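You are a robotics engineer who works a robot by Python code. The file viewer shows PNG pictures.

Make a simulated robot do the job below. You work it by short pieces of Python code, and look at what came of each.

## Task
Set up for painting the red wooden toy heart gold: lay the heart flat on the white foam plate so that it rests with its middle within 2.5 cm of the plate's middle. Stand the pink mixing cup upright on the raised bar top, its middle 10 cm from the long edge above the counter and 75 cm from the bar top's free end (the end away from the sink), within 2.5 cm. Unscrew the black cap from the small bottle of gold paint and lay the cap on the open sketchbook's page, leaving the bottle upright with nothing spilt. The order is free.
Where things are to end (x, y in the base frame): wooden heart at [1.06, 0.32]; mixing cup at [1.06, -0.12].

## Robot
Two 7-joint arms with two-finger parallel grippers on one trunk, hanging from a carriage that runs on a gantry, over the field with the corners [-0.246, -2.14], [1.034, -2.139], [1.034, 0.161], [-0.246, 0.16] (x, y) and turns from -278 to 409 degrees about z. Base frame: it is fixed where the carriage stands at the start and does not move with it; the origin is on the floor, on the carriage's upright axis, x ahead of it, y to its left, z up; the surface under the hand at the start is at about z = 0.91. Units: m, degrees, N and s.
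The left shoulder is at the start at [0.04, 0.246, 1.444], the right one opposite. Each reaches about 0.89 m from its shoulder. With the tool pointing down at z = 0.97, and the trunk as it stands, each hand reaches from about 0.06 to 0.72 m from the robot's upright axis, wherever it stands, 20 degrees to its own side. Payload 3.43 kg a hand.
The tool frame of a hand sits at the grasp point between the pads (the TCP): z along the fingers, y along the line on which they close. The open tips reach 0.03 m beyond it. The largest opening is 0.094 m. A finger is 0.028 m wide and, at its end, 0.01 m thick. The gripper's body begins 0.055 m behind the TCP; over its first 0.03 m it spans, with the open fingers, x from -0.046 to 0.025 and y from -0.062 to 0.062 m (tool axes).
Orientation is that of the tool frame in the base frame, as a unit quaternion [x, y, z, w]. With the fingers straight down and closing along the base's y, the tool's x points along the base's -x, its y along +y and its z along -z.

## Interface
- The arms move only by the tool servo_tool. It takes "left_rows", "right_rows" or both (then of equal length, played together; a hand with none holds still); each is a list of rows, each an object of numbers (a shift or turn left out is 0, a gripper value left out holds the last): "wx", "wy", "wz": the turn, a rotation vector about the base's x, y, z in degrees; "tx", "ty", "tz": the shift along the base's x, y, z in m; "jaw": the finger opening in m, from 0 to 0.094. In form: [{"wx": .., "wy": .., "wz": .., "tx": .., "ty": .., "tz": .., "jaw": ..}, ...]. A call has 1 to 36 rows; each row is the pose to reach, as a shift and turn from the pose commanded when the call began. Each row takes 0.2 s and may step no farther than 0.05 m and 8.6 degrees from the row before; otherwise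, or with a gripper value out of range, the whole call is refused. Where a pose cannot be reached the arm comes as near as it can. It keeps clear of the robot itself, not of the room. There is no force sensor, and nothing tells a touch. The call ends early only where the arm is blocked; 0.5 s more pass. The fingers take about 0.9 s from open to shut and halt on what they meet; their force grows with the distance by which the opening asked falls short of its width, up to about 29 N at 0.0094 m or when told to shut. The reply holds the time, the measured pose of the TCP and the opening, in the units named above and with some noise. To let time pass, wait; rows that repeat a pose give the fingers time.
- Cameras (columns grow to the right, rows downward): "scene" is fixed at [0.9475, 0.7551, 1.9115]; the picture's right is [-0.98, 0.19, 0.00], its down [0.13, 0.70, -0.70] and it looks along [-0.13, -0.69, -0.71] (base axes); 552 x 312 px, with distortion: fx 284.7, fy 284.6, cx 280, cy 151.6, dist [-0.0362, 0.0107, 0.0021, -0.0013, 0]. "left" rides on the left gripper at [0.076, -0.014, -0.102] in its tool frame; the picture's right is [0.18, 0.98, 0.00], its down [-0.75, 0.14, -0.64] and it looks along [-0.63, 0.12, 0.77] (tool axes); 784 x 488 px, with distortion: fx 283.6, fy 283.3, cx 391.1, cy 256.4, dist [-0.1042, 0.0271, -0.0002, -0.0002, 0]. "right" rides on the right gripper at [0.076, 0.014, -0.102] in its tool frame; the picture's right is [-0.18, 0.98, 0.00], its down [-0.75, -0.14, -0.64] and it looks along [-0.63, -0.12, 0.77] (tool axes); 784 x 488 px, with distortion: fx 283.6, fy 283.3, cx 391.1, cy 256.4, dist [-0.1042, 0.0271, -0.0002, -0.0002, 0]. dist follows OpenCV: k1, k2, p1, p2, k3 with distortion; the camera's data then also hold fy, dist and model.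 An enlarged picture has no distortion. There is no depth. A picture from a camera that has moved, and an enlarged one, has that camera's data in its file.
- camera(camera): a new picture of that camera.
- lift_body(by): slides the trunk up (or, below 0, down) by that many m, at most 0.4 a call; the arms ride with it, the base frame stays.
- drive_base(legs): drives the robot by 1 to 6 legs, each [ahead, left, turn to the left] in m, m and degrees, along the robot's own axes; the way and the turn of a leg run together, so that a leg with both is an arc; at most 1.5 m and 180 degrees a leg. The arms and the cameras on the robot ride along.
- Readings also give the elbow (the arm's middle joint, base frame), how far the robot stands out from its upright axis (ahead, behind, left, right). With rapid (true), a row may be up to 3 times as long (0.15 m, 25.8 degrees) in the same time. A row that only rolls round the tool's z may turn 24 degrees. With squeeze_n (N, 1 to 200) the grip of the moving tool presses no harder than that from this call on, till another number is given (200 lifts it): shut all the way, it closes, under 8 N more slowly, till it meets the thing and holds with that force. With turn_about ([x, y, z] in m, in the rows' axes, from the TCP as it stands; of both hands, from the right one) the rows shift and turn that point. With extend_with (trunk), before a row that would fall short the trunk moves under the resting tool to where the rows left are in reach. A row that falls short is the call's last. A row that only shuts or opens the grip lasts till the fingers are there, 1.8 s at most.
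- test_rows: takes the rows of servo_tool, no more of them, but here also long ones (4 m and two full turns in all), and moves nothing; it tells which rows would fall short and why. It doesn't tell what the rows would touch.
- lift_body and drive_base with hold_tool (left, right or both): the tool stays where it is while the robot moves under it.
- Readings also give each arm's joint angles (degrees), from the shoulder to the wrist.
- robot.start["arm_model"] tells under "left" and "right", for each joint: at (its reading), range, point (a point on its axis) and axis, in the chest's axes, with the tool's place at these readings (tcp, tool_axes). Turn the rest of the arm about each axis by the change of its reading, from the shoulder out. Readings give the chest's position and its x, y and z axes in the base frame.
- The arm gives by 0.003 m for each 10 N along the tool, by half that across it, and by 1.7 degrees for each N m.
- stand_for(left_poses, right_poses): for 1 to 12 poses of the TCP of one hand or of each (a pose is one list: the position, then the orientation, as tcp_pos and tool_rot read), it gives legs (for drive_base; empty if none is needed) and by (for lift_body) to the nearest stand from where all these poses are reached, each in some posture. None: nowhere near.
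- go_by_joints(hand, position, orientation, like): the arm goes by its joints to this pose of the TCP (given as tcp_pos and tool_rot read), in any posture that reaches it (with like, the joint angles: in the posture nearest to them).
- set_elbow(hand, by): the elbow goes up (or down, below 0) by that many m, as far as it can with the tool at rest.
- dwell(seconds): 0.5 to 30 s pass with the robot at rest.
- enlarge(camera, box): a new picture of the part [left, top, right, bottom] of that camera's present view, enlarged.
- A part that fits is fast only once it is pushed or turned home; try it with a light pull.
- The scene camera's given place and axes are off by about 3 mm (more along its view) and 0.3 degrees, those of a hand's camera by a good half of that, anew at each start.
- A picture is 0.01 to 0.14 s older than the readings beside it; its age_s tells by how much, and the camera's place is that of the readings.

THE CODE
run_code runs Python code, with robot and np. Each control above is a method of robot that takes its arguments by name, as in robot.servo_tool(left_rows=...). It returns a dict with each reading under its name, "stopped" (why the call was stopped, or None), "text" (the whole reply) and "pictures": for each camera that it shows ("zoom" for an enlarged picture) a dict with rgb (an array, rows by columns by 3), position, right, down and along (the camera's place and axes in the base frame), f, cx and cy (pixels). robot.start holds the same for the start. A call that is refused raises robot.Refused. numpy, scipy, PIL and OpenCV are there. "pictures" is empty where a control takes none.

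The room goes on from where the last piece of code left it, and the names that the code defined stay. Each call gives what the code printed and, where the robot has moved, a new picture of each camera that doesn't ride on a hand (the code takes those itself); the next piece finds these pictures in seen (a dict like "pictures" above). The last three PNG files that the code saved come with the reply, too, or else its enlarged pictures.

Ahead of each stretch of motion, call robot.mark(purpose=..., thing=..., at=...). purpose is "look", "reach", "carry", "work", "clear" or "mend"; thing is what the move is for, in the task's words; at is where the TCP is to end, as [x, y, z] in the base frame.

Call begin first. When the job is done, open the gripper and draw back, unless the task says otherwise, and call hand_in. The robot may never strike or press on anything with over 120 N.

Request:
begin()

```text
The code runs in /workdir/runs/start0.
time_s: 0.0
left_tcp_pos: [0.5993, 0.2203, 1.4475]
left_tool_rot: [-0.001, 1.0, 0.0, 0.0]
left_opening: 0.094
left_joint angles: [134.4, 6.5, -144.4, 55.9, -83.6, 61.1, 120.2]
left_elbow: [0.2995, 0.2671, 1.6622]
right_tcp_pos: [0.5715, -0.2145, 1.4865]
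right_tool_rot: [0.001, 1.0, 0.001, 0.002]
right_opening: 0.0939
right_joint angles: [141.3, 6.0, -146.7, 61.0, -83.6, 65.5, 121.1]
right_elbow: [0.2732, -0.2633, 1.6926]
trunk travel left (down, up): [-0.677, 0.104]
robot x, y, heading: [0.0024, -0.0005, 0.0]
stands out: [0.652, 0.094, 0.346, 0.342]
chest position: [0.0, 0.0005, 1.4444]
chest axes: [[1.0, 0.0, 0.0], [0.0, 1.0, 0.0], [0.0, 0.0, 1.0]]
at 0 s; pictures: scene
```

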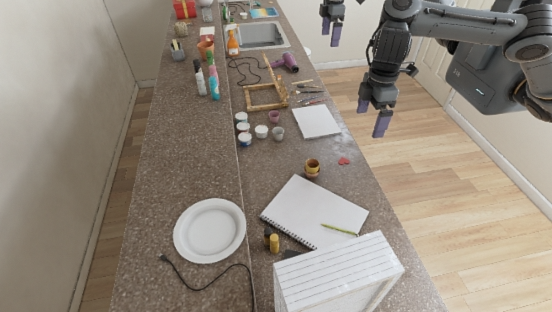

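```python
import numpy as np, cv2
from PIL import Image
print(robot.start.keys())
print(robot.start['arm_model'])
def save(p,name):
    Image.fromarray(np.asarray(p['rgb']).astype(np.uint8)).save(name)
r=robot.camera(camera='left'); L0=r['pictures']['left']; save(L0,'l0.png')
print({k:v for k,v in L0.items() if k!='rgb'})
r=robot.camera(camera='right'); R0=r['pictures']['right']; save(R0,'r0.png')
r=robot.enlarge(camera='scene',box=[160,140,420,312]); Z0=r['pictures']['zoom']; save(Z0,'z0.png')
print({k:v for k,v in Z0.items() if k!='rgb'}, Z0['rgb'].shape)
print(r['text'])
```

```text
dict_keys(['stopped', 'text', 'time_s', 'left_tcp_pos', 'left_tool_rot', 'left_opening', 'left_joint angles', 'left_elbow', 'right_tcp_pos', 'right_tool_rot', 'right_opening', 'right_joint angles', 'right_elbow', 'trunk travel left (down, up)', 'robot x, y, heading', 'stands out', 'chest position', 'chest axes', 'pictures', 'arm_model'])
{'left': {'at': [134.38, 6.46, -144.37, 55.85, -83.65, 61.1, 120.18], 'range': [[-66.0, 170.0], [-23.0, 147.0], [-147.0, 147.0], [2.0, 144.0], [-84.0, 84.0], [-115.0, 115.0], [-172.0, 172.0]], 'point': [[0.04, 0.1732, 0.0], [0.04, 0.2462, 0.0], [0.1122, 0.2576, 0.0707], [0.2999, 0.2662, 0.2187], [0.5644, 0.1615, 0.2312], [0.5988, 0.2207, 0.1934], [0.5989, 0.2207, 0.1384]], 'axis': [[0.0, -1.0, 0.0], [-0.6994, 0.0, 0.7148], [-0.7102, -0.1124, -0.6949], [0.3421, 0.8077, -0.4802], [-0.2424, -0.4179, -0.8755], [-0.8645, 0.5027, -0.0007], [-0.0007, 0.0001, 1.0]], 'slides': [False, False, False, False, False, False, False], 'tcp': [0.599, 0.2206, 0.0034], 'tool_axes': [[-1.0, 0.0, -0.0007], [0.0, 1.0, -0.0001], [0.0007, -0.0001, -1.0]]}, 'right': {'at': [141.29, 5.95, -146.68, 60.96, -83.65, 65.53, 121.11], 'range': [[-66.0, 170.0], [-23.0, 147.0], [-147.0, 147.0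], [2.0, 144.0], [-84.0, 84.0], [-115.0, 115.0], [-172.0, 172.0]], 'point': [[0.04, -0.1732, 0.0], [0.04, -0.2462, 0.0], [0.1032, -0.2567, 0.0789], [0.2722, -0.2642, 0.248], [0.5344, -0.1544, 0.2648], [0.5713, -0.2153, 0.2325], [0.5716, -0.2152, 0.1775]], 'axis': [[0.0, -1.0, 0.0], [0.7804, 0.0, -0.6253], [0.622, -0.1037, 0.7762], [-0.3745, 0.8311, 0.4112], [0.21, -0.3559, 0.9106], [0.8562, 0.5167, 0.0045], [0.0044, 0.0014, -1.0]], 'slides': [False, False, False, False, False, False, False], 'tcp': [0.5721, -0.215, 0.0425], 'tool_axes': [[-1.0, 0.0, -0.0044], [0.0, 1.0, 0.0014], [0.0044, 0.0014, -1.0]]}}
{'position': array([0.5233, 0.2066, 1.5506]), 'right': array([-1.849e-01,  9.827e-01,  6.000e-04]), 'down': array([0.7529, 0.1412, 0.6428]), 'along': array([ 0.6317,  0.1194, -0.766 ]), 'f': 283.6, 'cx': 391.1, 'cy': 256.4, 'fy': 283.3, 'dist': array([-0.1042,  0.0271, -0.0002, -0.0002,  0.    ]), 'model': 'radial', 'age_s': 0.044}
{'position': array([0.9475, 0.7551, 1.9115]), 'right': array([-0.982 ,  0.1891,  0.    ]), 'down': array([ 0.1348,  0.6999, -0.7014]), 'along': array([-0.1326, -0.6888, -0.7128]), 'f': 512.7, 'cx': 256.7, 'cy': 21.3, 'age_s': 0.073} (315, 552, 3)
1.80 times; it has an f, cx and cy of its own
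at 0 s; pictures: l0.png, r0.png, z0.png
```

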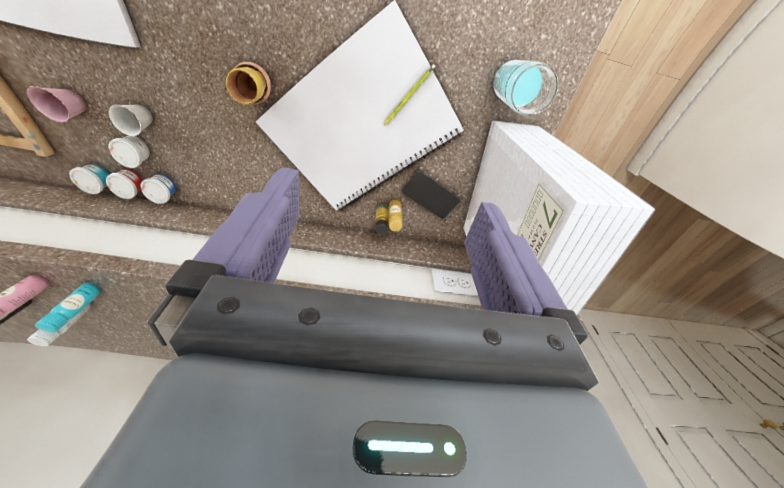

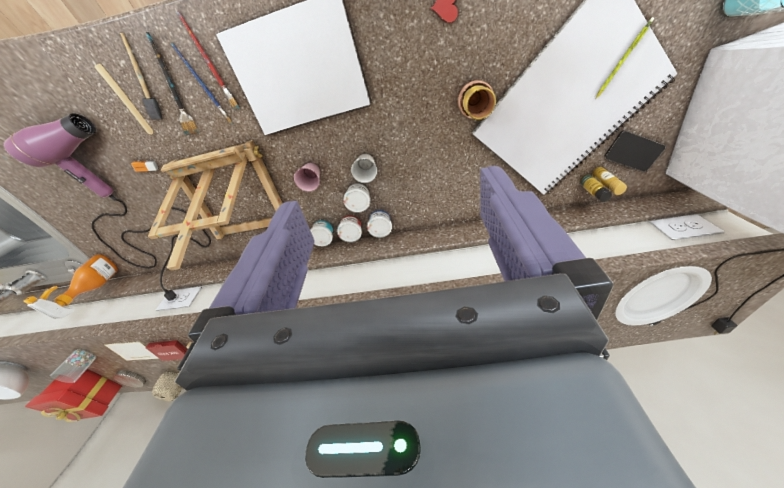

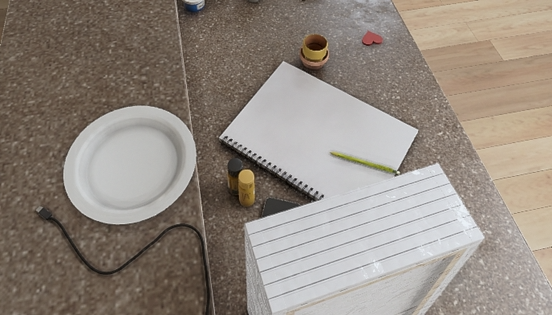

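```python
S0=robot.start['pictures']['scene']
def ray(p,u,v):
    if 'dist' in p and p['dist'] is not None:
        K=np.array([[p['f'],0,p['cx']],[0,p.get('fy',p['f']),p['cy']],[0,0,1]])
        xy=cv2.undistortPointsIter(np.array([[[u,v]]],float),K,np.array(p['dist'],float),None,None,(cv2.TERM_CRITERIA_COUNT|cv2.TERM_CRITERIA_EPS,100,1e-9))[0,0]
    else:
        xy=[(u-p['cx'])/p['f'],(v-p['cy'])/p.get('fy',p['f'])]
    d=np.array(p['right'])*xy[0]+np.array(p['down'])*xy[1]+np.array(p['along'])
    return np.array(p['position'],float),d/np.linalg.norm(d)
def onz(p,u,v,z):
    o,d=ray(p,u,v); return o+d*(z-o[2])/d[2]
def proj(p,X):
    X=np.array(X,float)-np.array(p['position'])
    c=np.array([X@p['right'],X@p['down'],X@p['along']])
    x,y=c[0]/c[2],c[1]/c[2]
    if 'dist' in p and p['dist'] is not None:
        k1,k2,p1,p2,k3=p['dist']; r2=x*x+y*y; s=1+k1*r2+k2*r2*r2+k3*r2**3
        x,y=x*s+2*p1*x*y+p2*(r2+2*x*x), y*s+p1*(r2+2*y*y)+2*p2*x*y
    return np.array([p['cx']+p['f']*x,p['cy']+p.get('fy',p['f'])*y])
def tri(*obs):
    A=np.zeros((3,3));b=np.zeros(3);rs=[]
    for p,u,v in obs:
        o,d=ray(p,u,v);M=np.eye(3)-np.outer(d,d);A+=M;b+=M@o;rs.append((o,M))
    X=np.linalg.solve(A,b)
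    return X,[round(float(np.linalg.norm(M@(X-o))),4) for o,M in rs]
def zoom(cam,box,name=None):
    p=robot.enlarge(camera=cam,box=[int(b) for b in box])['pictures']['zoom']
    if name: save(p,name)
    return p
Zb_s=zoom('scene',[226,216,318,268],'a.png')
Zb_l=zoom('left',[325,170,455,251],'b.png')
Zb_r=zoom('right',[540,140,670,221],'c.png')
for p in (Zb_s,Zb_l,Zb_r): print(p['rgb'].shape,p['f'],p['cx'],p['cy'])
```

```text
(315, 552, 3) 1699.4 323.6 -384.0
(488, 784, 3) 1679.7 398.3 520.2
(488, 784, 3) 1444.9 -782.2 664.0
at 0 s; pictures: a.png, b.png, c.png
```

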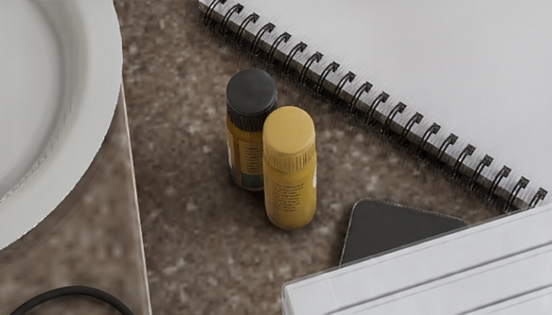

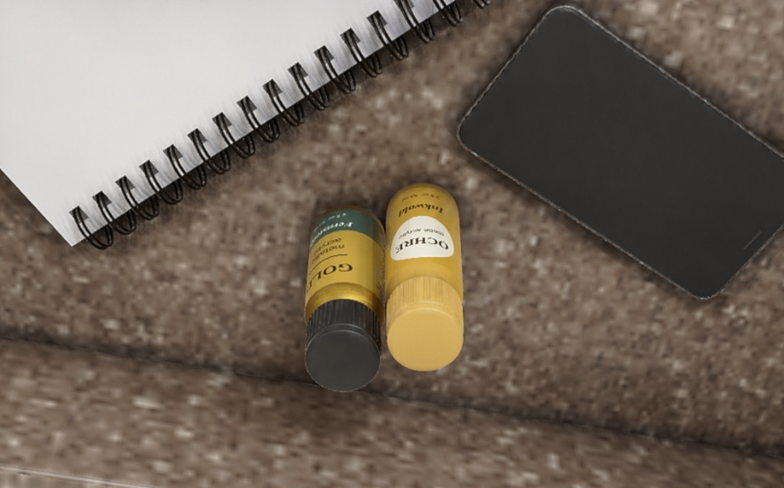

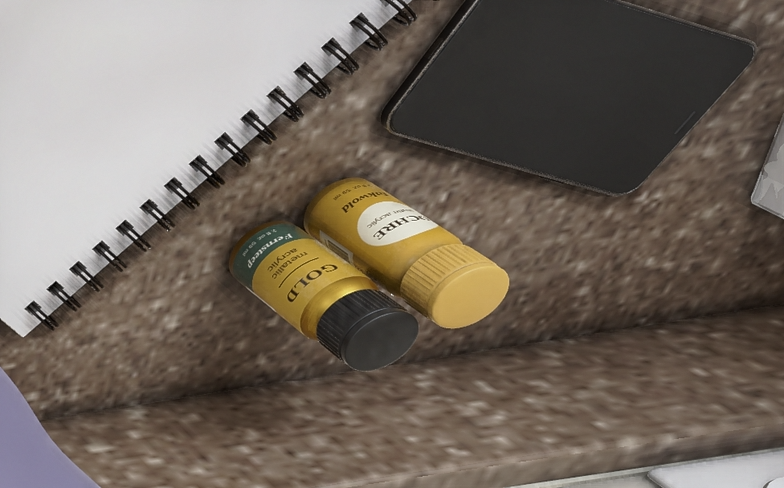

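```python
print('gold cap',tri((Zb_s,251,92),(Zb_l,342,357),(Zb_r,381,339)))
print('ochre cap',tri((Zb_s,289,129),(Zb_l,425,338),(Zb_r,473,295)))
print('gold cap LR',tri((Zb_l,342,357),(Zb_r,381,339)))
print('ochre cap LR',tri((Zb_l,425,338),(Zb_r,473,295)))
Zh_s=zoom('scene',[290,135,382,187],'a.png')
Zh_r=zoom('right',[400,0,530,81],'b.png')
Zc_r=zoom('right',[270,130,410,250],'c.png')
```

```text
gold cap (array([0.89407443, 0.25479013, 1.00275061]), [0.0006, 0.0022, 0.0028])
ochre cap (array([0.8764721 , 0.2843794 , 1.00671349]), [0.0007, 0.0024, 0.0031])
gold cap LR (array([0.8930676 , 0.25447032, 1.00377579]), [0.0025, 0.0025])
ochre cap LR (array([0.87558228, 0.28415558, 1.00751802]), [0.0027, 0.0027])
at 0 s; pictures: a.png, b.png, c.png
```

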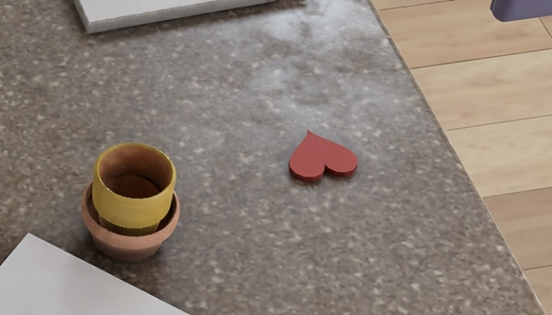

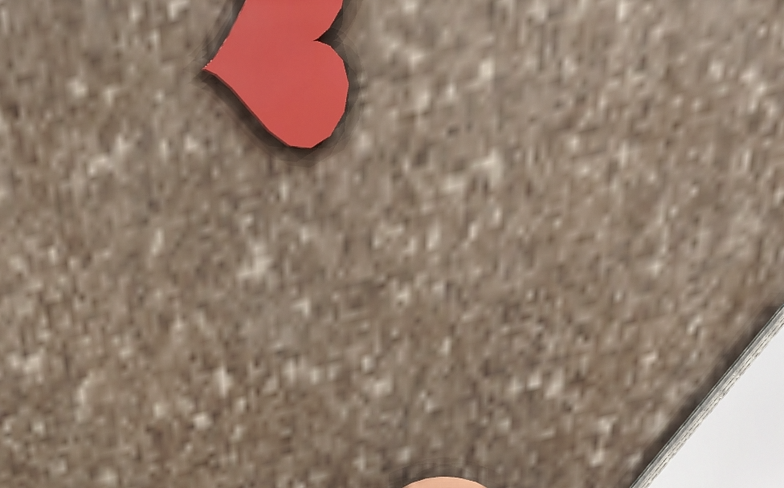

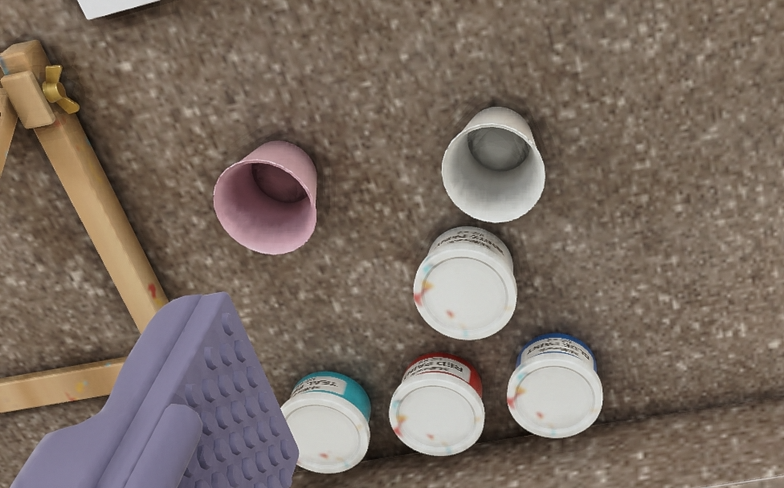

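```python
Zc_s=zoom('scene',[226,100,318,152],'a.png')
Zc_l=zoom('left',[10,60,170,160],'b.png')
Zp_s=zoom('scene',[140,185,290,270],'c.png')
print('heart tip',tri((Zh_s,308,130),(Zh_r,203,69)))
print('heart notch',tri((Zh_s,324,167),(Zh_r,315,40)))
```

```text
heart tip (array([ 0.47337098, -0.12103621,  0.91269597]), [0.0013, 0.0013])
heart notch (array([ 0.47331712, -0.08171346,  0.91047408]), [0.0016, 0.0016])
at 0 s; pictures: a.png, b.png, c.png
```

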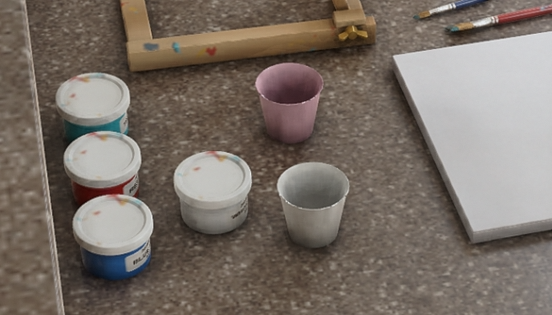

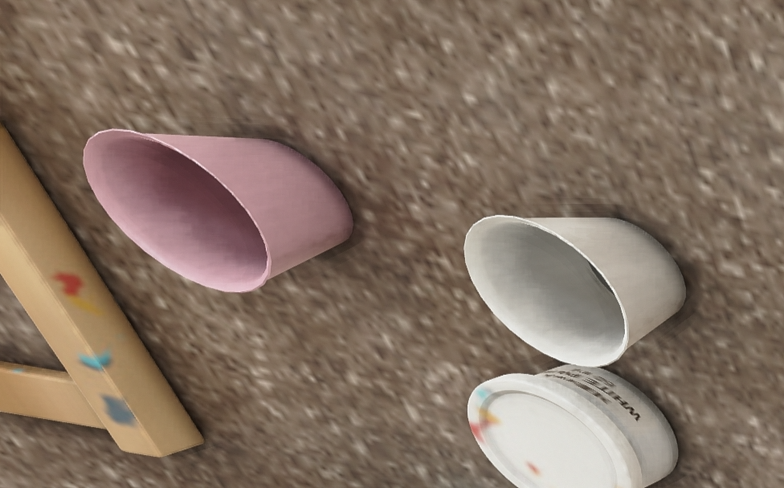

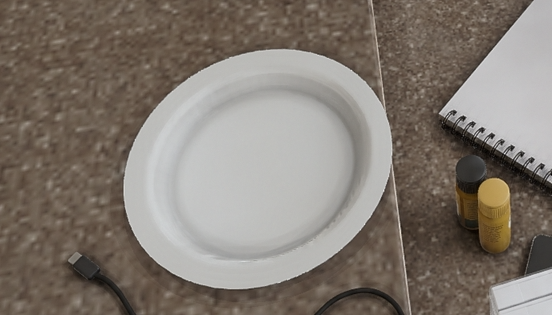

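```python
print('cup rim',tri((Zc_s,289,83),(Zc_l,177,211),(Zc_r,265,207)))
Zp_r=zoom('right',[590,215,784,345],'a.png')
Zs_l=zoom('left',[400,230,530,311],'b.png')
Zt_l=zoom('left',[0,170,300,360],'c.png')
```

```text
cup rim (array([ 0.74527353, -0.45322398,  0.95801516]), [0.0023, 0.0006, 0.0027])
at 0 s; pictures: a.png, b.png, c.png
```

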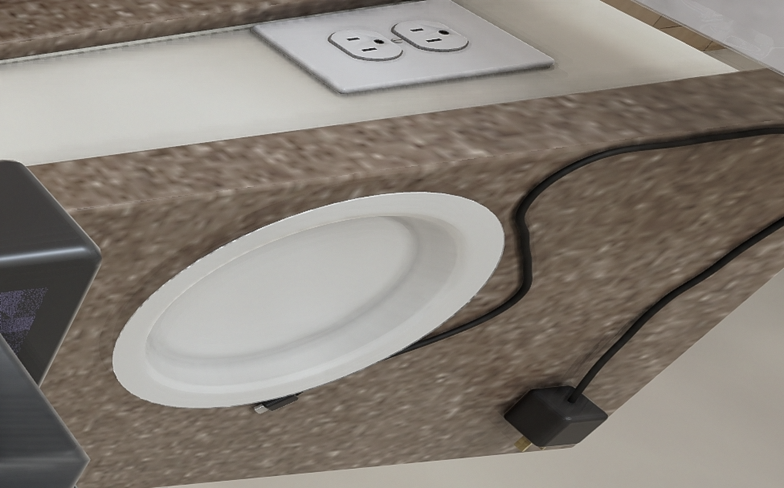

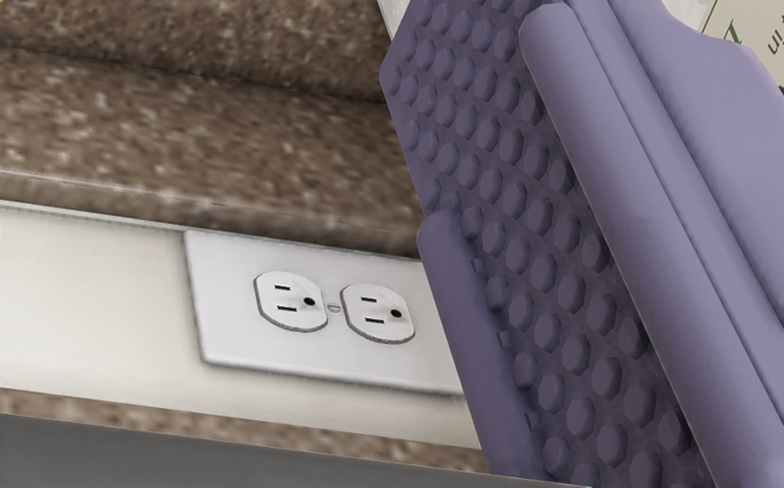

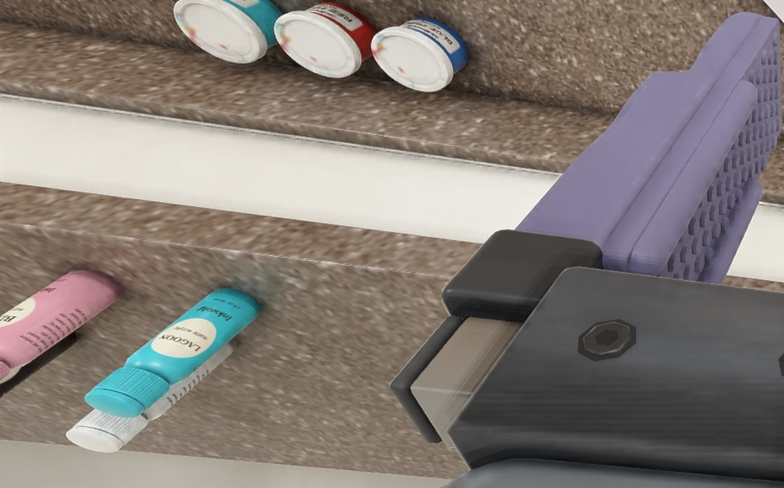

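```python
from scipy.optimize import least_squares
def fitcircle(obs,x0):
    def res(q):
        out=[]
        for p,pts in obs:
            for u,v in pts:
                X=onz(p,u,v,q[2]); out.append(np.hypot(X[0]-q[0],X[1]-q[1])-q[3])
        return out
    s=least_squares(res,x0); return s.x.round(4),np.abs(s.fun).max().round(4)
ps=[(280,49),(391,140),(123,190),(230,289),(180,88),(355,236),(360,76),(150,258)]
pr=[(420,192),(504,238),(112,365),(195,407),(250,232),(400,353),(150,295),(470,300)]
print('plate',fitcircle([(Zp_s,ps),(Zp_r,pr)],[1.06,.32,1.1,.11]))
def fitline(obs,x0=(0.95,1.1)):
    # line parallel to y
    def res(q):
        out=[]
        for p,pts in obs:
            for u,v in pts:
                o,d=ray(p,u,v); n=np.array([d[2],-d[0]]); n/=np.linalg.norm(n)
                out.append((np.array(q)-o[[0,2]])@n)
        return out
    s=least_squares(res,x0); return s.x.round(4),np.round(s.fun,4)
print('bar top edge',fitline([(Zp_s,[(371,0),(407,300)]),(Zc_s,[(26,0),(61,310)]),(Zp_r,[(100,209),(400,170),(740,121)]),(Zt_l,[(100,240),(400,272)])]))
# bar lower edge, at same x
for p,u,v in [(Zp_r,100,159),(Zp_r,400,117),(Zp_r,700,77),(Zt_l,100,193),(Zt_l,400,231)]:
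    o,d=ray(p,u,v); print('lower',o+d*(0.96-o[0])/d[0])
print('backsplash base')
for p,u,v in [(Zb_l,100,351),(Zb_l,600,425),(Zb_r,100,412),(Zb_r,600,333),(Zc_r,700,405)]:
    print(onz(p,u,v,0.906))
print('outlet',tri((Zp_r,377,41),(Zs_l,309,301)),tri((Zp_r,442,32),(Zs_l,396,313)))
# sketchbook corners
print('sk',tri((L0,256,122),(R0,474,133),(S0,296,174)))
print('sk',tri((Zb_l,70,245),(Zb_r,22,336),(Zp_s,438,113)))
print('sk',tri((L0,464,130),(R0,677,73)))
print('sk',tri((L0,395,1),(S0,369,211)))
print('canvas corner',tri((L0,139,47),(R0,369,104),(Zc_s,474,232)))
```

```text
plate (array([1.0616, 0.3227, 1.1957, 0.1007]), np.float64(0.0028))
bar top edge (array([0.9658, 1.1775]), array([-0.0004, -0.0004, -0.0001,  0.0012, -0.0011, -0.0018, -0.0051,
        0.0055,  0.0023]))
lower [0.96       0.21055982 1.1413382 ]
lower [0.96       0.37618682 1.13929118]
lower [0.96       0.53062616 1.1389392 ]
lower [ 0.96       -0.42594781  1.14281427]
lower [ 0.96       -0.2107046   1.14242296]
backsplash base
[0.98002464 0.15280249 0.906     ]
[0.97867606 0.39089607 0.906     ]
[0.97459401 0.19441535 0.906     ]
[0.9734843  0.44043656 0.906     ]
[ 0.97080475 -0.21297584  0.906     ]
outlet (array([0.98812762, 0.45243956, 1.04277869]), [0.003, 0.003]) (array([0.98818765, 0.49175775, 1.0428028 ]), [0.0029, 0.0029])
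sk (array([ 0.72098446, -0.04741164,  0.92352589]), [0.0044, 0.003, 0.0017])
sk (array([0.91332436, 0.13747623, 0.92217214]), [0.0022, 0.0033, 0.0012])
sk (array([0.66250753, 0.39431294, 0.91698593]), [0.0027, 0.0027])
sk (array([0.47707937, 0.20518515, 0.93228787]), [0.0, 0.0])
canvas corner (array([ 0.61866612, -0.27073228,  0.91636956]), [0.0041, 0.0022, 0.0032])
at 0 s; pictures: none, as the robot has not moved
```

```python
Zg=zoom('scene',[300,0,552,143],'a.png')
Zg2=zoom('scene',[320,40,460,145],'b.png')
Zg3=zoom('scene',[290,0,382,52],'c.png')
```

```text
at 0 s; pictures: a.png, b.png, c.png
```

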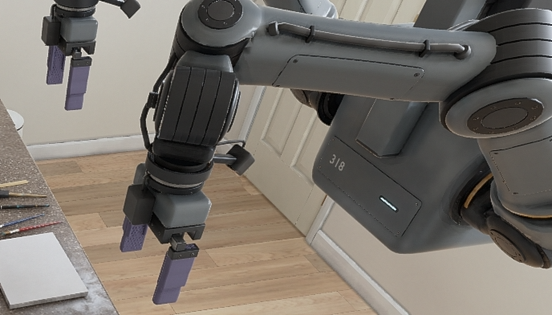

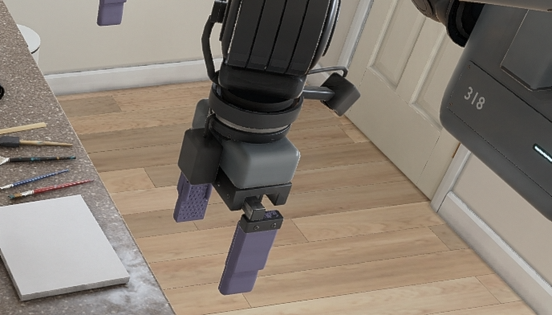

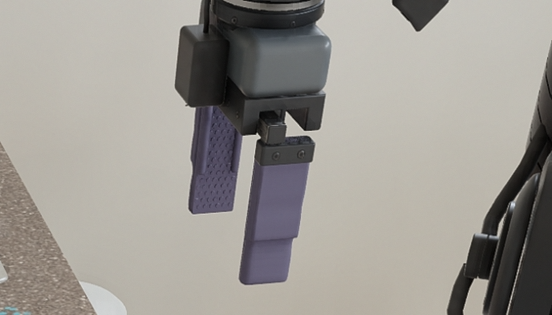

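```python
from scipy.spatial.transform import Rotation as Rot
AM=robot.start['arm_model']
def fk(hand,q,chest=None,axes=None,allpts=False):
    m=AM[hand]; R=np.eye(3); t=np.zeros(3); pts=[]
    for i in range(7):
        a=np.array(m['axis'][i]); p=np.array(m['point'][i]); pts.append(R@p+t)
        Ri=Rot.from_rotvec(a/np.linalg.norm(a)*np.radians(q[i]-m['at'][i])).as_matrix()
        t=R@(p-Ri@p)+t; R=R@Ri
    P=R@np.array(m['tcp'])+t; Rt=R@np.array(m['tool_axes']).T
    if chest is not None:
        A=np.eye(3) if axes is None else np.array(axes).T
        P=A@P+chest; Rt=A@Rt; pts=[A@x+chest for x in pts]
    return (P,Rt,pts) if allpts else (P,Rt)
def topview(p,c,z,half=0.06,res=0.0002):
    n=int(2*half/res); 
    xs=c[0]+half-(np.arange(n)+.5)*res; ys=c[1]+half-(np.arange(n)+.5)*res  # rows: x down decreasing, cols: y decreasing
    X=np.stack([np.repeat(xs[:,None],n,1),np.repeat(ys[None,:],n,0),np.full((n,n),z)],-1)-np.array(p['position'])
    x=X@np.array(p['right'])/(X@np.array(p['along'])); y=X@np.array(p['down'])/(X@np.array(p['along']))
    if p.get('dist') is not None:
        k1,k2,p1,p2,k3=p['dist']; r2=x*x+y*y; s=1+k1*r2+k2*r2*r2
        x,y=x*s+2*p1*x*y+p2*(r2+2*x*x), y*s+p1*(r2+2*y*y)+2*p2*x*y
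    im=cv2.remap(np.asarray(p['rgb']).astype(np.uint8),(p['cx']+p['f']*x).astype(np.float32),(p['cy']+p.get('fy',p['f'])*y).astype(np.float32),cv2.INTER_CUBIC)
    return im
def grid(im,c,half,res,step=0.01):
    im=im.copy()
    for k in range(-int(half/step),int(half/step)+1):
        i=int((half+k*step)/res)
        col=(0,255,255) if k==0 else (255,255,255)
        ov=im.copy(); cv2.line(ov,(i,0),(i,im.shape[0]),col,1); cv2.line(ov,(0,i),(im.shape[1],i),col,1); im=cv2.addWeighted(ov,.4,im,.6,0)
    return im
c=[0.473,-0.095]
a=grid(topview(Zh_s,c,0.912),c,.06,.0002); b=grid(topview(Zh_r,c,0.912),c,.06,.0002)
Image.fromarray(np.hstack([a,b])).save('a.png')
print(fk('left',robot.start['left_joint angles'],np.array(robot.start['chest position'])))
print(robot.start['text'])
```

```text
(array([0.59897829, 0.22144697, 1.44774075]), array([[-1.00000003e+00, -2.88063380e-05,  6.49720406e-04],
       [-2.88208666e-05,  9.99999996e-01, -1.30080297e-04],
       [-6.49716659e-04, -1.30099008e-04, -1.00000003e+00]]))
time_s: 0.0
left_tcp_pos: [0.5993, 0.2203, 1.4475]
left_tool_rot: [-0.001, 1.0, 0.0, 0.0]
left_opening: 0.094
left_joint angles: [134.4, 6.5, -144.4, 55.9, -83.6, 61.1, 120.2]
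left_elbow: [0.2995, 0.2671, 1.6622]
right_tcp_pos: [0.5715, -0.2145, 1.4865]
right_tool_rot: [0.001, 1.0, 0.001, 0.002]
right_opening: 0.0939
right_joint angles: [141.3, 6.0, -146.7, 61.0, -83.6, 65.5, 121.1]
right_elbow: [0.2732, -0.2633, 1.6926]
trunk travel left (down, up): [-0.677, 0.104]
robot x, y, heading: [0.0024, -0.0005, 0.0]
stands out: [0.652, 0.094, 0.346, 0.342]
chest position: [0.0, 0.0005, 1.4444]
chest axes: [[1.0, 0.0, 0.0], [0.0, 1.0, 0.0], [0.0, 0.0, 1.0]]
at 0 s; pictures: a.png
```

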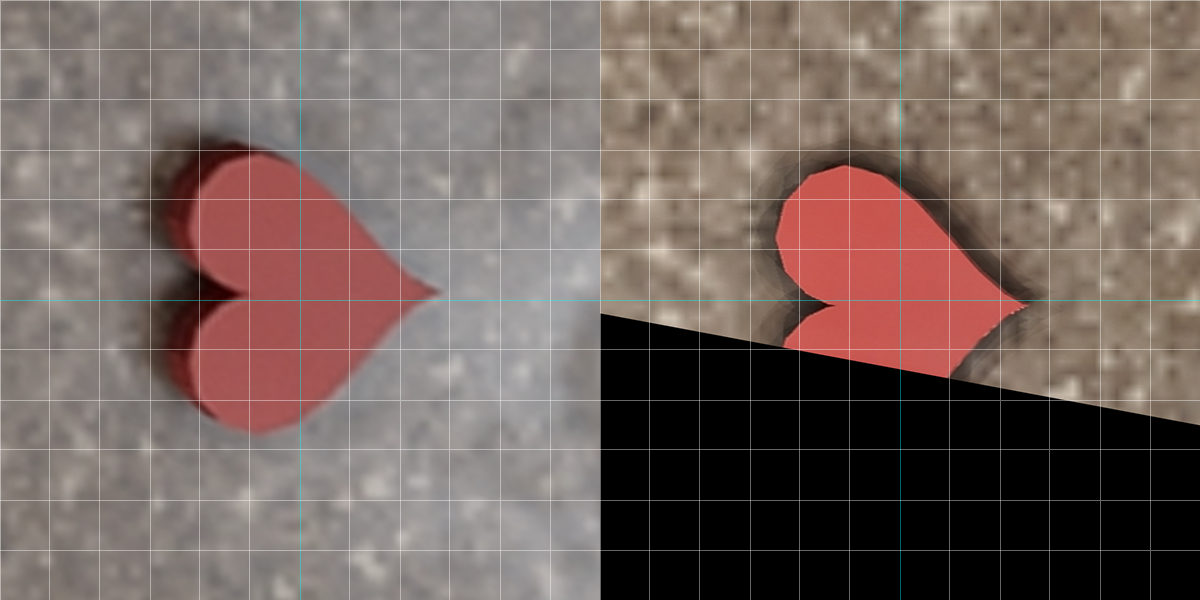

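```python
Zw=zoom('scene',[330,0,470,140])
im=cv2.resize(np.asarray(Zw['rgb']).astype(np.uint8),None,fx=3,fy=3,interpolation=cv2.INTER_CUBIC)
P0=np.array(robot.start['left_tcp_pos'])
for h in (-0.03,0,0.055,0.085,0.12,0.16,0.19,0.23):
    for rad,col in ((0.045,(0,255,0)),(0.065,(255,0,0))):
        pts=np.array([proj(Zw,P0+[rad*np.cos(a),rad*np.sin(a),h]) for a in np.linspace(0,2*np.pi,60)])
        if h>0.1: cv2.polylines(im,[((pts+.5)*3-.5).astype(np.int32)],True,col,1)
    c_=(proj(Zw,P0+[0,0,h])+.5)*3
    cv2.circle(im,tuple(c_.astype(int)),3,(255,255,0),-1); cv2.putText(im,str(h),tuple((c_+[6,0]).astype(int)),0,.45,(255,255,0),1)
Image.fromarray(im).save('a.png')
print('canvas top',tri((S0,273,264),(L0,571,309)) )
print('canvas near top A',tri((S0,381,231),(L0,590,205)))
print('canvas near top B',tri((S0,405,270),(L0,654,210)))
for u,v in [(273,264),(381,231),(405,270)]: print(onz(S0,u,v,1.21))
print('canvas base',onz(L0,492,122,.906),onz(L0,464,228,.906),onz(L0,540,127,.906))
print('jar',onz(L0,515,84,.906))
print('counter edge',onz(S0,320,76,.906),onz(S0,447,310,.906))
print('pot',tri((S0,312,163),(L0,246,85),(R0,479,103)))
Zcv=zoom('left',[450,40,680,320],'b.png')
```

```text
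canvas top (array([0.8625779 , 0.52641551, 1.27891815]), [0.0609, 0.0609])
canvas near top A (array([0.63369767, 0.45891642, 1.27539192]), [0.0022, 0.0022])
canvas near top B (array([0.6219752 , 0.55603447, 1.26832178]), [0.0018, 0.0018])
[0.90842722 0.46035896 1.21      ]
[0.60365067 0.42736297 1.21      ]
[0.59055452 0.53872521 1.21      ]
canvas base [0.6384263  0.45238382 0.906     ] [0.91723106 0.48575001 0.906     ] [0.62447459 0.56295072 0.906     ]
jar [0.55699631 0.47047142 0.906     ]
counter edge [ 0.35939007 -0.86952202  0.906     ] [0.36368446 0.59237341 0.906     ]
pot (array([ 0.64517372, -0.047497  ,  0.97327536]), [0.006, 0.0059, 0.0026])
at 0 s; pictures: a.png, b.png
```

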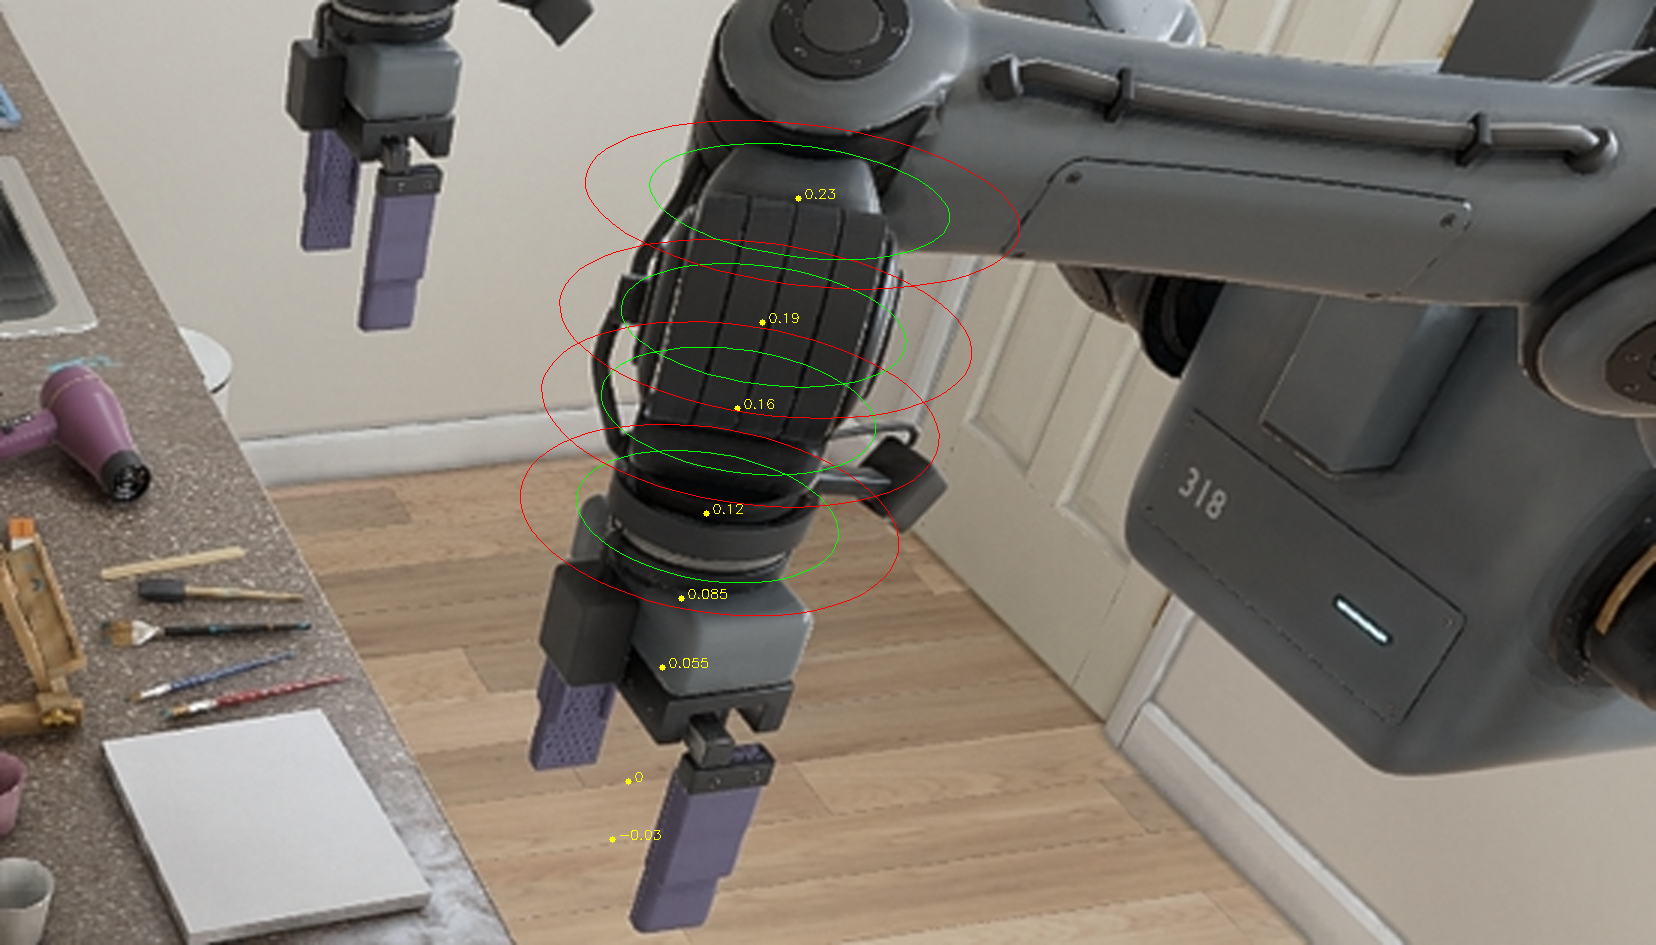

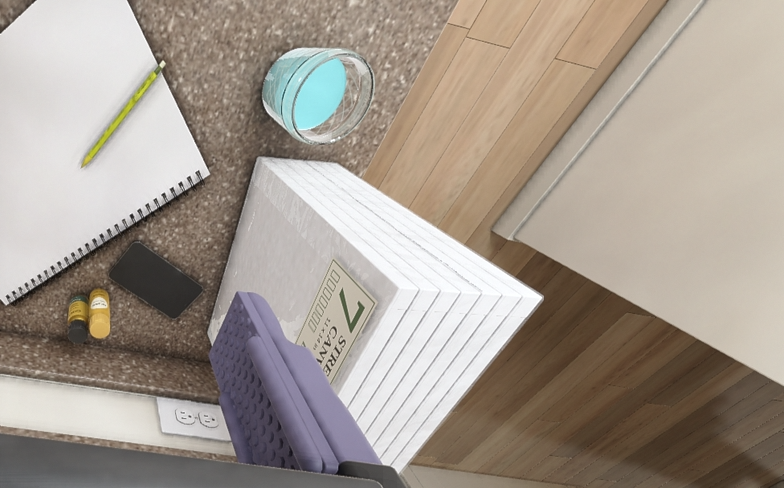

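```python
def Rdown(yaw,pitch=0):
    # tool down, yaw about base z from start orientation; pitch>0 tips fingers forward (away from camera side)
    R0_=np.array([[-1,0,0],[0,1,0],[0,0,-1.]])
    return Rot.from_euler('z',yaw,degrees=True).as_matrix()@Rot.from_euler('y',-pitch,degrees=True).as_matrix()@R0_
def quat(R): return Rot.from_matrix(R).as_quat()
def row(dp,dR,jaw=None):
    w=Rot.from_matrix(dR).as_rotvec(degrees=True)
    r_=dict(tx=float(dp[0]),ty=float(dp[1]),tz=float(dp[2]),wx=float(w[0]),wy=float(w[1]),wz=float(w[2]))
    if jaw is not None: r_['jaw']=float(jaw)
    return r_
st=robot.start
PL=np.array(st['left_tcp_pos']); PR=np.array(st['right_tcp_pos'])
for yaw in (-90,90):
    r=robot.test_rows(left_rows=[row(np.array([0.473,-0.087,0.937])-PL,Rdown(yaw)@Rdown(0).T)])
    print(yaw,r)
r=robot.test_rows(right_rows=[row(np.array([0.745,-0.453,0.955])-PR,np.eye(3))]); print(r)
print(robot.stand_for(left_poses=[[1.06,0.32,1.21,*quat(Rdown(0))],[0.8935,0.2546,1.015,*quat(Rdown(-60))]],right_poses=[[1.06,-0.12,1.23,*quat(Rdown(0))]]))
```

```text
-90 {'stopped': None, 'text': 'every row is in reach', 'every row is in reach': '', 'pictures': {}}
90 {'stopped': None, 'text': 'left hand would fall short: row 1 (row 1: joint 5, 7 at its end (1 is at the shoulder); short by 0.432 m and 64.0 degrees; the last pose is in reach with the trunk moved by -0.1 m; with extend_with the robot looks for a place from which the rows are in reach)', 'left hand would fall short': 'row 1 (row 1: joint 5, 7 at its end (1 is at the shoulder); short by 0.432 m and 64.0 degrees; the last pose is in reach with the trunk moved by -0.1 m; with extend_with the robot looks for a place from which the rows are in reach)', 'pictures': {}}
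{'stopped': None, 'text': 'right hand would fall short: row 1 (row 1: joint 3 at its end (1 is at the shoulder); short by 0.223 m and 0.0 degrees; no clear posture reaches the last pose from here; with extend_with the robot looks for a place from which the rows are in reach)', 'right hand would fall short': 'row 1 (row 1: joint 3 at its end (1 is at the shoulder); short by 0.223 m and 0.0 degrees; no clear posture reaches the last pose from here; with extend_with the robot looks for a place from which the rows are in reach)', 'pictures': {}}
{'stopped': None, 'text': 'legs: [[0.525, 0.0, 0.0]]\nby: 0.0', 'legs': [[0.525, 0.0, 0.0]], 'by': 0.0, 'pictures': {}}
at 0 s; pictures: scene
```

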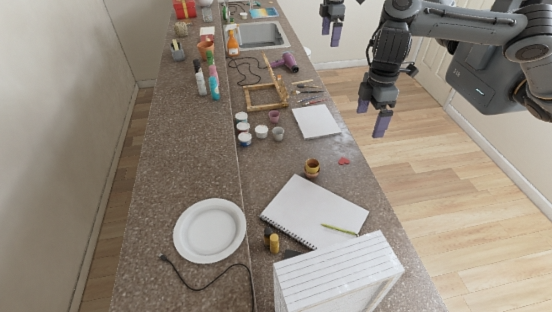

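```python
LIM=np.array(AM['left']['range'])
def jac(hand,q):
    m=AM[hand]; R=np.eye(3); t=np.zeros(3); pts=[];axs=[]
    for i in range(7):
        a=np.array(m['axis'][i]); a=a/np.linalg.norm(a); p=np.array(m['point'][i]); pts.append(R@p+t); axs.append(R@a)
        th=np.radians(q[i]-m['at'][i]); K=np.array([[0,-a[2],a[1]],[a[2],0,-a[0]],[-a[1],a[0],0]])
        Ri=np.eye(3)+np.sin(th)*K+(1-np.cos(th))*K@K
        t=R@(p-Ri@p)+t; R=R@Ri
    P=R@np.array(m['tcp'])+t; Rt=R@np.array(m['tool_axes']).T
    J=np.vstack([np.cross(np.array(axs),P-np.array(pts)).T,np.array(axs).T])
    return P,Rt,J,pts
def chestT(base):
    x,y,h,z=base
    return np.array([x,y,z]),Rot.from_euler('z',h,degrees=True).as_matrix()
def ik(hand,P,R,base,q0,iters=60):
    c,A=chestT(base); Pt=A.T@(np.array(P)-c); Rt=A.T@R; q=np.array(q0,float)
    for k in range(iters):
        p,r_,J,pts=jac(hand,q)
        e=np.r_[Pt-p,0.3*Rot.from_matrix(Rt@r_.T).as_rotvec()]; J=J.copy(); J[3:]*=0.3
        if np.linalg.norm(e)<2e-4: break
        free=np.ones(7,bool)
        for _ in range(3):
            Jf=J*free; dq=np.degrees(Jf.T@np.linalg.solve(Jf@Jf.T+1e-4*np.eye(6),e))
            bad=((q<=LIM[:,0]+1e-6)&(dq<0))|((q>=LIM[:,1]-1e-6)&(dq>0))
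            if not bad.any(): break
            free&=~bad
        dq*=min(1,20/max(np.abs(dq).max(),1e-9)); q=np.clip(q+dq,LIM[:,0],LIM[:,1])
    return q,np.linalg.norm(e),[A@x+c for x in pts]
rng=np.random.default_rng(0)
def sols(hand,P,R,base,n=40):
    out=[]
    for k in range(n):
        q,e,pts=ik(hand,P,R,base,rng.uniform(LIM[:,0],LIM[:,1]))
        if e<5e-4: out.append((q,pts))
    out.sort(key=lambda s:s[0][2]); return out
def show(hand,P,R,base,n=40,m=7):
    s=sols(hand,P,R,base,n); print(hand,P,base,len(s))
    for i in sorted(set(np.linspace(0,len(s)-1,min(m,len(s))).astype(int))):
        q,pts=s[i]; print('  ',q.round(0),'elbow',pts[3].round(2),'w5',pts[4].round(2))
np.set_printoptions(suppress=True,linewidth=160)
H=1.4444
show('left',[0.473,-0.087,0.937],Rdown(-90),(0,0,0,H))
show('left',[1.06,0.32,1.21],Rdown(-30),(0.45,0,0,H))
show('left',[0.8935,0.2546,1.015],Rdown(-60),(0.45,0,0,H))
show('right',[0.745,-0.453,0.955],Rdown(0),(0.25,0,0,H))
show('right',[0.745,-0.453,0.955],Rdown(0),(0.45,0,0,H))
show('right',[1.06,-0.12,1.23],Rdown(0),(0.45,0,0,H))
show('right',[0.875,0.215,0.95],Rdown(45,70),(0.45,0,0,H))
```

```text
left [0.473, -0.087, 0.937] (0, 0, 0, 1.4444) 7
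   [  76.  -17. -124.   50.  -58.    7.   72.] elbow [0.34 0.12 1.35] w5 [ 0.46 -0.09  1.2 ]
   [ 61. -13. -87.  40. -73. -25.  48.] elbow [0.32 0.14 1.29] w5 [ 0.5  -0.07  1.2 ]
   [ 56. -12. -75.  39. -74. -37.  41.] elbow [0.31 0.14 1.27] w5 [ 0.5  -0.05  1.19]
   [ 55. -12. -73.  39. -74. -39.  40.] elbow [0.31 0.14 1.27] w5 [ 0.5  -0.05  1.19]
   [ 23. -19. -37.  60.  28. -89. -77.] elbow [0.18 0.12 1.16] w5 [ 0.4  -0.07  1.13]
   [ 24. -23. -36.  55.  46. -86. -94.] elbow [0.19 0.1  1.18] w5 [ 0.4  -0.09  1.13]
   [ 24. -23. -36.  55.  46. -86. -94.] elbow [0.19 0.1  1.18] w5 [ 0.4  -0.09  1.13]
left [1.06, 0.32, 1.21] (0.45, 0, 0, 1.4444) 16
   [ 113.   29. -132.   69.  -68.   29.   98.] elbow [0.78 0.39 1.54] w5 [1.04 0.29 1.47]
   [ 105.   32. -115.   64.  -80.   18.   91.] elbow [0.78 0.4  1.51] w5 [1.05 0.3  1.47]
   [ 102.   33. -108.   63.  -84.   14.   89.] elbow [0.79 0.41 1.5 ] w5 [1.05 0.3  1.48]
   [ 102.   33. -108.   63.  -84.   14.   89.] elbow [0.79 0.41 1.5 ] w5 [1.05 0.3  1.48]
   [120.  -9. 147.  75.  45.  41. 172.] elbow [0.8  0.21 1.59] w5 [1.01 0.34 1.46]
   [120.  -9. 147.  75.  45.  41. 172.] elbow [0.8  0.21 1.59] w5 [1.01 0.34 1.46]
   [120.  -9. 147.  76.  45.  41. 172.] elbow [0.79 0.21 1.59] w5 [1.01 0.34 1.46]
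left [0.8935, 0.2546, 1.015] (0.45, 0, 0, 1.4444) 10
   [ 61.  47. -79.  98. -82. -21.  78.] elbow [0.72 0.47 1.33] w5 [0.91 0.27 1.28]
   [ 60.  46. -77.  98. -83. -22.  78.] elbow [0.71 0.47 1.32] w5 [0.91 0.27 1.28]
   [ 59.  46. -77.  98. -83. -22.  78.] elbow [0.71 0.47 1.32] w5 [0.91 0.27 1.28]
   [ 59.  46. -76.  98. -84. -22.  78.] elbow [0.71 0.47 1.32] w5 [0.92 0.27 1.28]
   [   5.    8.   -9.  106.   24. -111.  -74.] elbow [0.55 0.29 1.11] w5 [0.82 0.24 1.18]
   [   4.    6.   -7.  106.   18. -111.  -71.] elbow [0.55 0.28 1.11] w5 [0.82 0.24 1.18]
   [   8.  -14.   21.  104.  -43. -113.  -38.] elbow [0.57 0.18 1.12] w5 [0.83 0.28 1.17]
right [0.745, -0.453, 0.955] (0.25, 0, 0, 1.4444) 16
   [  92.   45. -144.   75.  -39.   14.  125.] elbow [ 0.54 -0.47  1.43] w5 [ 0.73 -0.44  1.22]
   [  83.   50. -125.   72.  -50.    7.  116.] elbow [ 0.52 -0.49  1.4 ] w5 [ 0.74 -0.44  1.22]
   [ 23.  11.   9.  69.  61. -97. -73.] elbow [ 0.45 -0.31  1.15] w5 [ 0.72 -0.38  1.14]
   [ 18.   9.  17.  77.  25. -97. -44.] elbow [ 0.42 -0.31  1.14] w5 [ 0.69 -0.4   1.14]
   [ 17.   8.  19.  78.  17. -97. -38.] elbow [ 0.42 -0.31  1.13] w5 [ 0.68 -0.41  1.14]
   [ 17.   7.  26.  78. -12. -97. -15.] elbow [ 0.42 -0.3   1.13] w5 [ 0.67 -0.43  1.14]
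   [  90.    2.  139.   74.   42.   12. -172.] elbow [ 0.63 -0.28  1.42] w5 [ 0.73 -0.46  1.22]
right [0.745, -0.453, 0.955] (0.45, 0, 0, 1.4444) 20
   [  77.   80. -121.  109.  -48.  -15.  114.] elbow [ 0.57 -0.58  1.41] w5 [ 0.75 -0.47  1.22]
   [ -4.  74. -26. 107. -65. -24. 105.] elbow [ 0.51 -0.57  1.34] w5 [ 0.75 -0.48  1.22]
   [-15.  59.  -1. 105. -80. -34.  98.] elbow [ 0.48 -0.54  1.27] w5 [ 0.75 -0.5   1.21]
   [ -13.    4.   23.  110.   40. -103.  -62.] elbow [ 0.44 -0.28  1.11] w5 [ 0.71 -0.39  1.13]
   [  11.  -15.   69.  107.  -67. -107.   -2.] elbow [ 0.57 -0.19  1.12] w5 [ 0.67 -0.45  1.12]
   [ 82.  -7. 127. 109.  56. -19. 172.] elbow [ 0.82 -0.23  1.38] w5 [ 0.77 -0.46  1.22]
   [ 97.   9. 146. 111.  34. -10. 160.] elbow [ 0.82 -0.31  1.46] w5 [ 0.76 -0.46  1.22]
right [1.06, -0.12, 1.23] (0.45, 0, 0, 1.4444) 4
   [ 117.    6. -137.   70.  -56.   40.  155.] elbow [ 0.8  -0.26  1.58] w5 [ 1.01 -0.1   1.48]
   [ 104.   11. -109.   60.  -83.   20.  138.] elbow [ 0.82 -0.28  1.52] w5 [ 1.04 -0.1   1.49]
   [ 104.   11. -109.   60.  -83.   20.  138.] elbow [ 0.82 -0.28  1.51] w5 [ 1.04 -0.1   1.49]
   [ 103.   11. -107.   59.  -84.   19.  137.] elbow [ 0.82 -0.28  1.51] w5 [ 1.04 -0.1   1.49]
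right [0.875, 0.215, 0.95] (0.45, 0, 0, 1.4444) 16
   [  62.  -13. -145.   69.   36.  -46.   95.] elbow [ 0.77 -0.16  1.27] w5 [0.75 0.01 1.04]
   [  48.   -3. -123.   68.   37.  -33.   68.] elbow [ 0.73 -0.2   1.21] w5 [0.73 0.01 1.02]
   [ 20.   1. -80.  71.  23. -15.  27.] elbow [ 0.61 -0.22  1.13] w5 [0.7  0.03 1.02]
   [  5.  -6. -54.  72.   9. -10.   2.] elbow [ 0.54 -0.19  1.11] w5 [0.69 0.03 1.03]
   [ -3. -13. -40.  72.  -0.  -9. -12.] elbow [ 0.5  -0.15  1.12] w5 [0.69 0.04 1.03]
   [-10. -23. -24.  72. -11. -10. -30.] elbow [ 0.47 -0.1   1.14] w5 [0.69 0.04 1.03]
   [-10. -23. -24.  72. -11. -10. -30.] elbow [ 0.47 -0.1   1.14] w5 [0.69 0.04 1.03]
at 0 s; pictures: none, as the robot has not moved
```

```python
def front_h(p,u,v,c,rad):
    o,d=ray(p,u,v); oc=o[:2]-np.array(c[:2]); a=d[:2]@d[:2]; b=2*oc@d[:2]; cc=oc@oc-rad*rad
    t=(-b-np.sqrt(max(b*b-4*a*cc,0)))/(2*a); return (o+d*t)[2]
for p,top,pts in [(Zb_l,(342,357),[(344,299,.015),(345,284,.0165),(348,205,.016)]),(Zb_r,(381,339),[(333,302,.015),(317,290,.0165),(243,231,.016)]),(Zb_s,(251,92),[(250,131,.015),(250,191,.016)])]:
    c=onz(p,*top,1.003); print(c.round(4),[round(front_h(p,u,v,c,rad),4) for u,v,rad in pts])
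print('cap dia',np.linalg.norm(onz(Zb_l,304,357,1.003)-onz(Zb_l,380,357,1.003)),np.linalg.norm(onz(Zb_s,226,92,1.003)-onz(Zb_s,277,92,1.003)))
print('body dia',np.linalg.norm(onz(Zb_l,305,290,.965)-onz(Zb_l,384,295,.965)))
print('cup',fitcircle([(Zc_s,[(255,83),(324,83),(289,62),(289,103)]),(Zc_r,[(214,200),(316,215),(258,159),(272,254)]),(Zc_l,[(83,160),(110,129),(270,265),(240,292),(200,172),(150,252)])],[.745,-.453,.958,.027]))
print('cup base',onz(Zc_s,289,143,.906),onz(Zc_r,280,140,.906),onz(Zc_s,266,128,.906),onz(Zc_s,313,128,.906))
print('white cup',tri((Zc_s,313,186),(Zc_r,493,173),(Zc_l,546,291)))
print('easel', tri((Zc_s,132,68),(Zc_l,165,456)), tri((Zc_s,351,33),(Zc_r,57,92)))
Ze=zoom('scene',[210,40,330,120],'a.png'); Ze_r=zoom('right',[130,120,330,280],'b.png')
Zbar=zoom('scene',[160,30,260,130],'c.png')
```

```text
[0.8966 0.2547 1.003 ] [np.float64(0.9844), np.float64(0.9757), np.float64(0.9116)]
[0.8906 0.254  1.003 ] [np.float64(0.9822), np.float64(0.9714), np.float64(0.9071)]
[0.8947 0.2547 1.003 ] [np.float64(0.9843), np.float64(0.909)]
cap dia 0.029904136440947818 0.0299867051396811
body dia 0.032320478579934094
cup (array([ 0.7453, -0.4517,  0.9607,  0.03  ]), np.float64(0.0036))
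cup base [ 0.75115204 -0.43450688  0.906     ] [ 0.72256528 -0.44635084  0.906     ] [ 0.76828218 -0.45976796  0.906     ] [ 0.72556771 -0.4515426   0.906     ]
white cup (array([ 0.75004443, -0.31251581,  0.95768463]), [0.0016, 0.0025, 0.001])
easel (array([ 0.88127326, -0.56038739,  0.92327966]), [0.0059, 0.0059]) (array([ 0.6660109 , -0.55966687,  0.92602574]), [0.0022, 0.0022])
at 0 s; pictures: a.png, b.png, c.png
```

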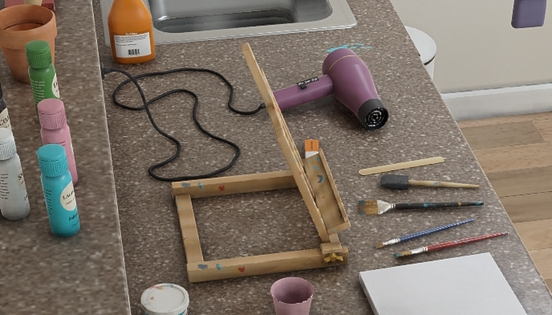

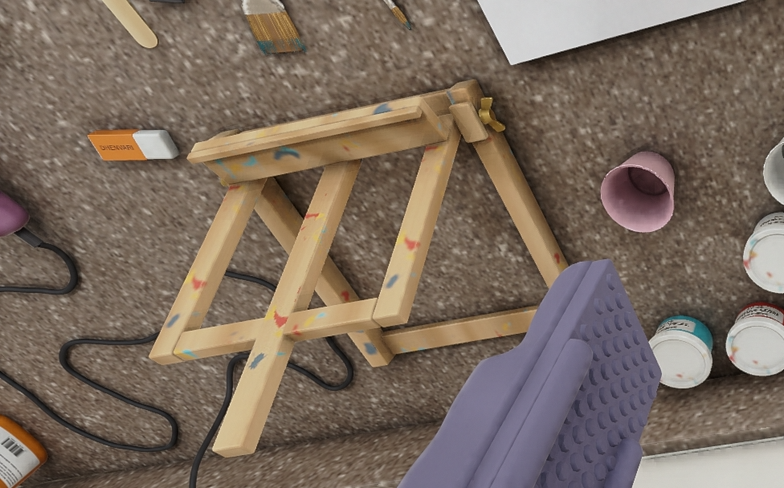

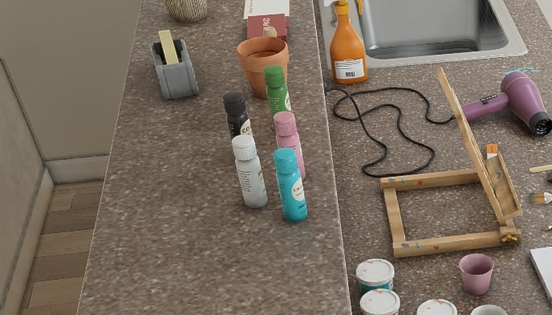

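```python
def tool_of(r,h): return np.array(r[h+'_tcp_pos']),Rot.from_quat(r[h+'_tool_rot']).as_matrix()
ims=[]
F={}
for nm,box,sg in (('a',[240,155,340,217],-1),('b',[440,190,540,252],1)):
    rr=robot.enlarge(camera='left',box=box); p=rr['pictures']['zoom']; F[nm]=p
    P,R=tool_of(st,'left')
    im=np.asarray(p['rgb']).astype(np.uint8).copy()
    for x in (-.014,.014):
        for y in (.047,.057):
            u=proj(p,P+R@[x,sg*y,.03]); cv2.circle(im,tuple(np.round(u).astype(int)),3,(255,0,0),-1); print(nm,x,y,u.round(1))
    Image.fromarray(im).save(nm+'.png'); print(p['position'],p['f'])
```

```text
a -0.014 0.047 [494.4 477.7]
a -0.014 0.057 [355.3 456.4]
a 0.014 0.047 [486.4 116.7]
a 0.014 0.057 [329.2  89.4]
[0.5233 0.2066 1.5506] 2094.3
b -0.014 0.047 [181.8 398.9]
b -0.014 0.057 [302.4 417.4]
b 0.014 0.047 [320.3  83.6]
b 0.014 0.057 [454.1 106.9]
[0.5233 0.2066 1.5506] 2117.4
at 0 s; pictures: a.png, b.png
```

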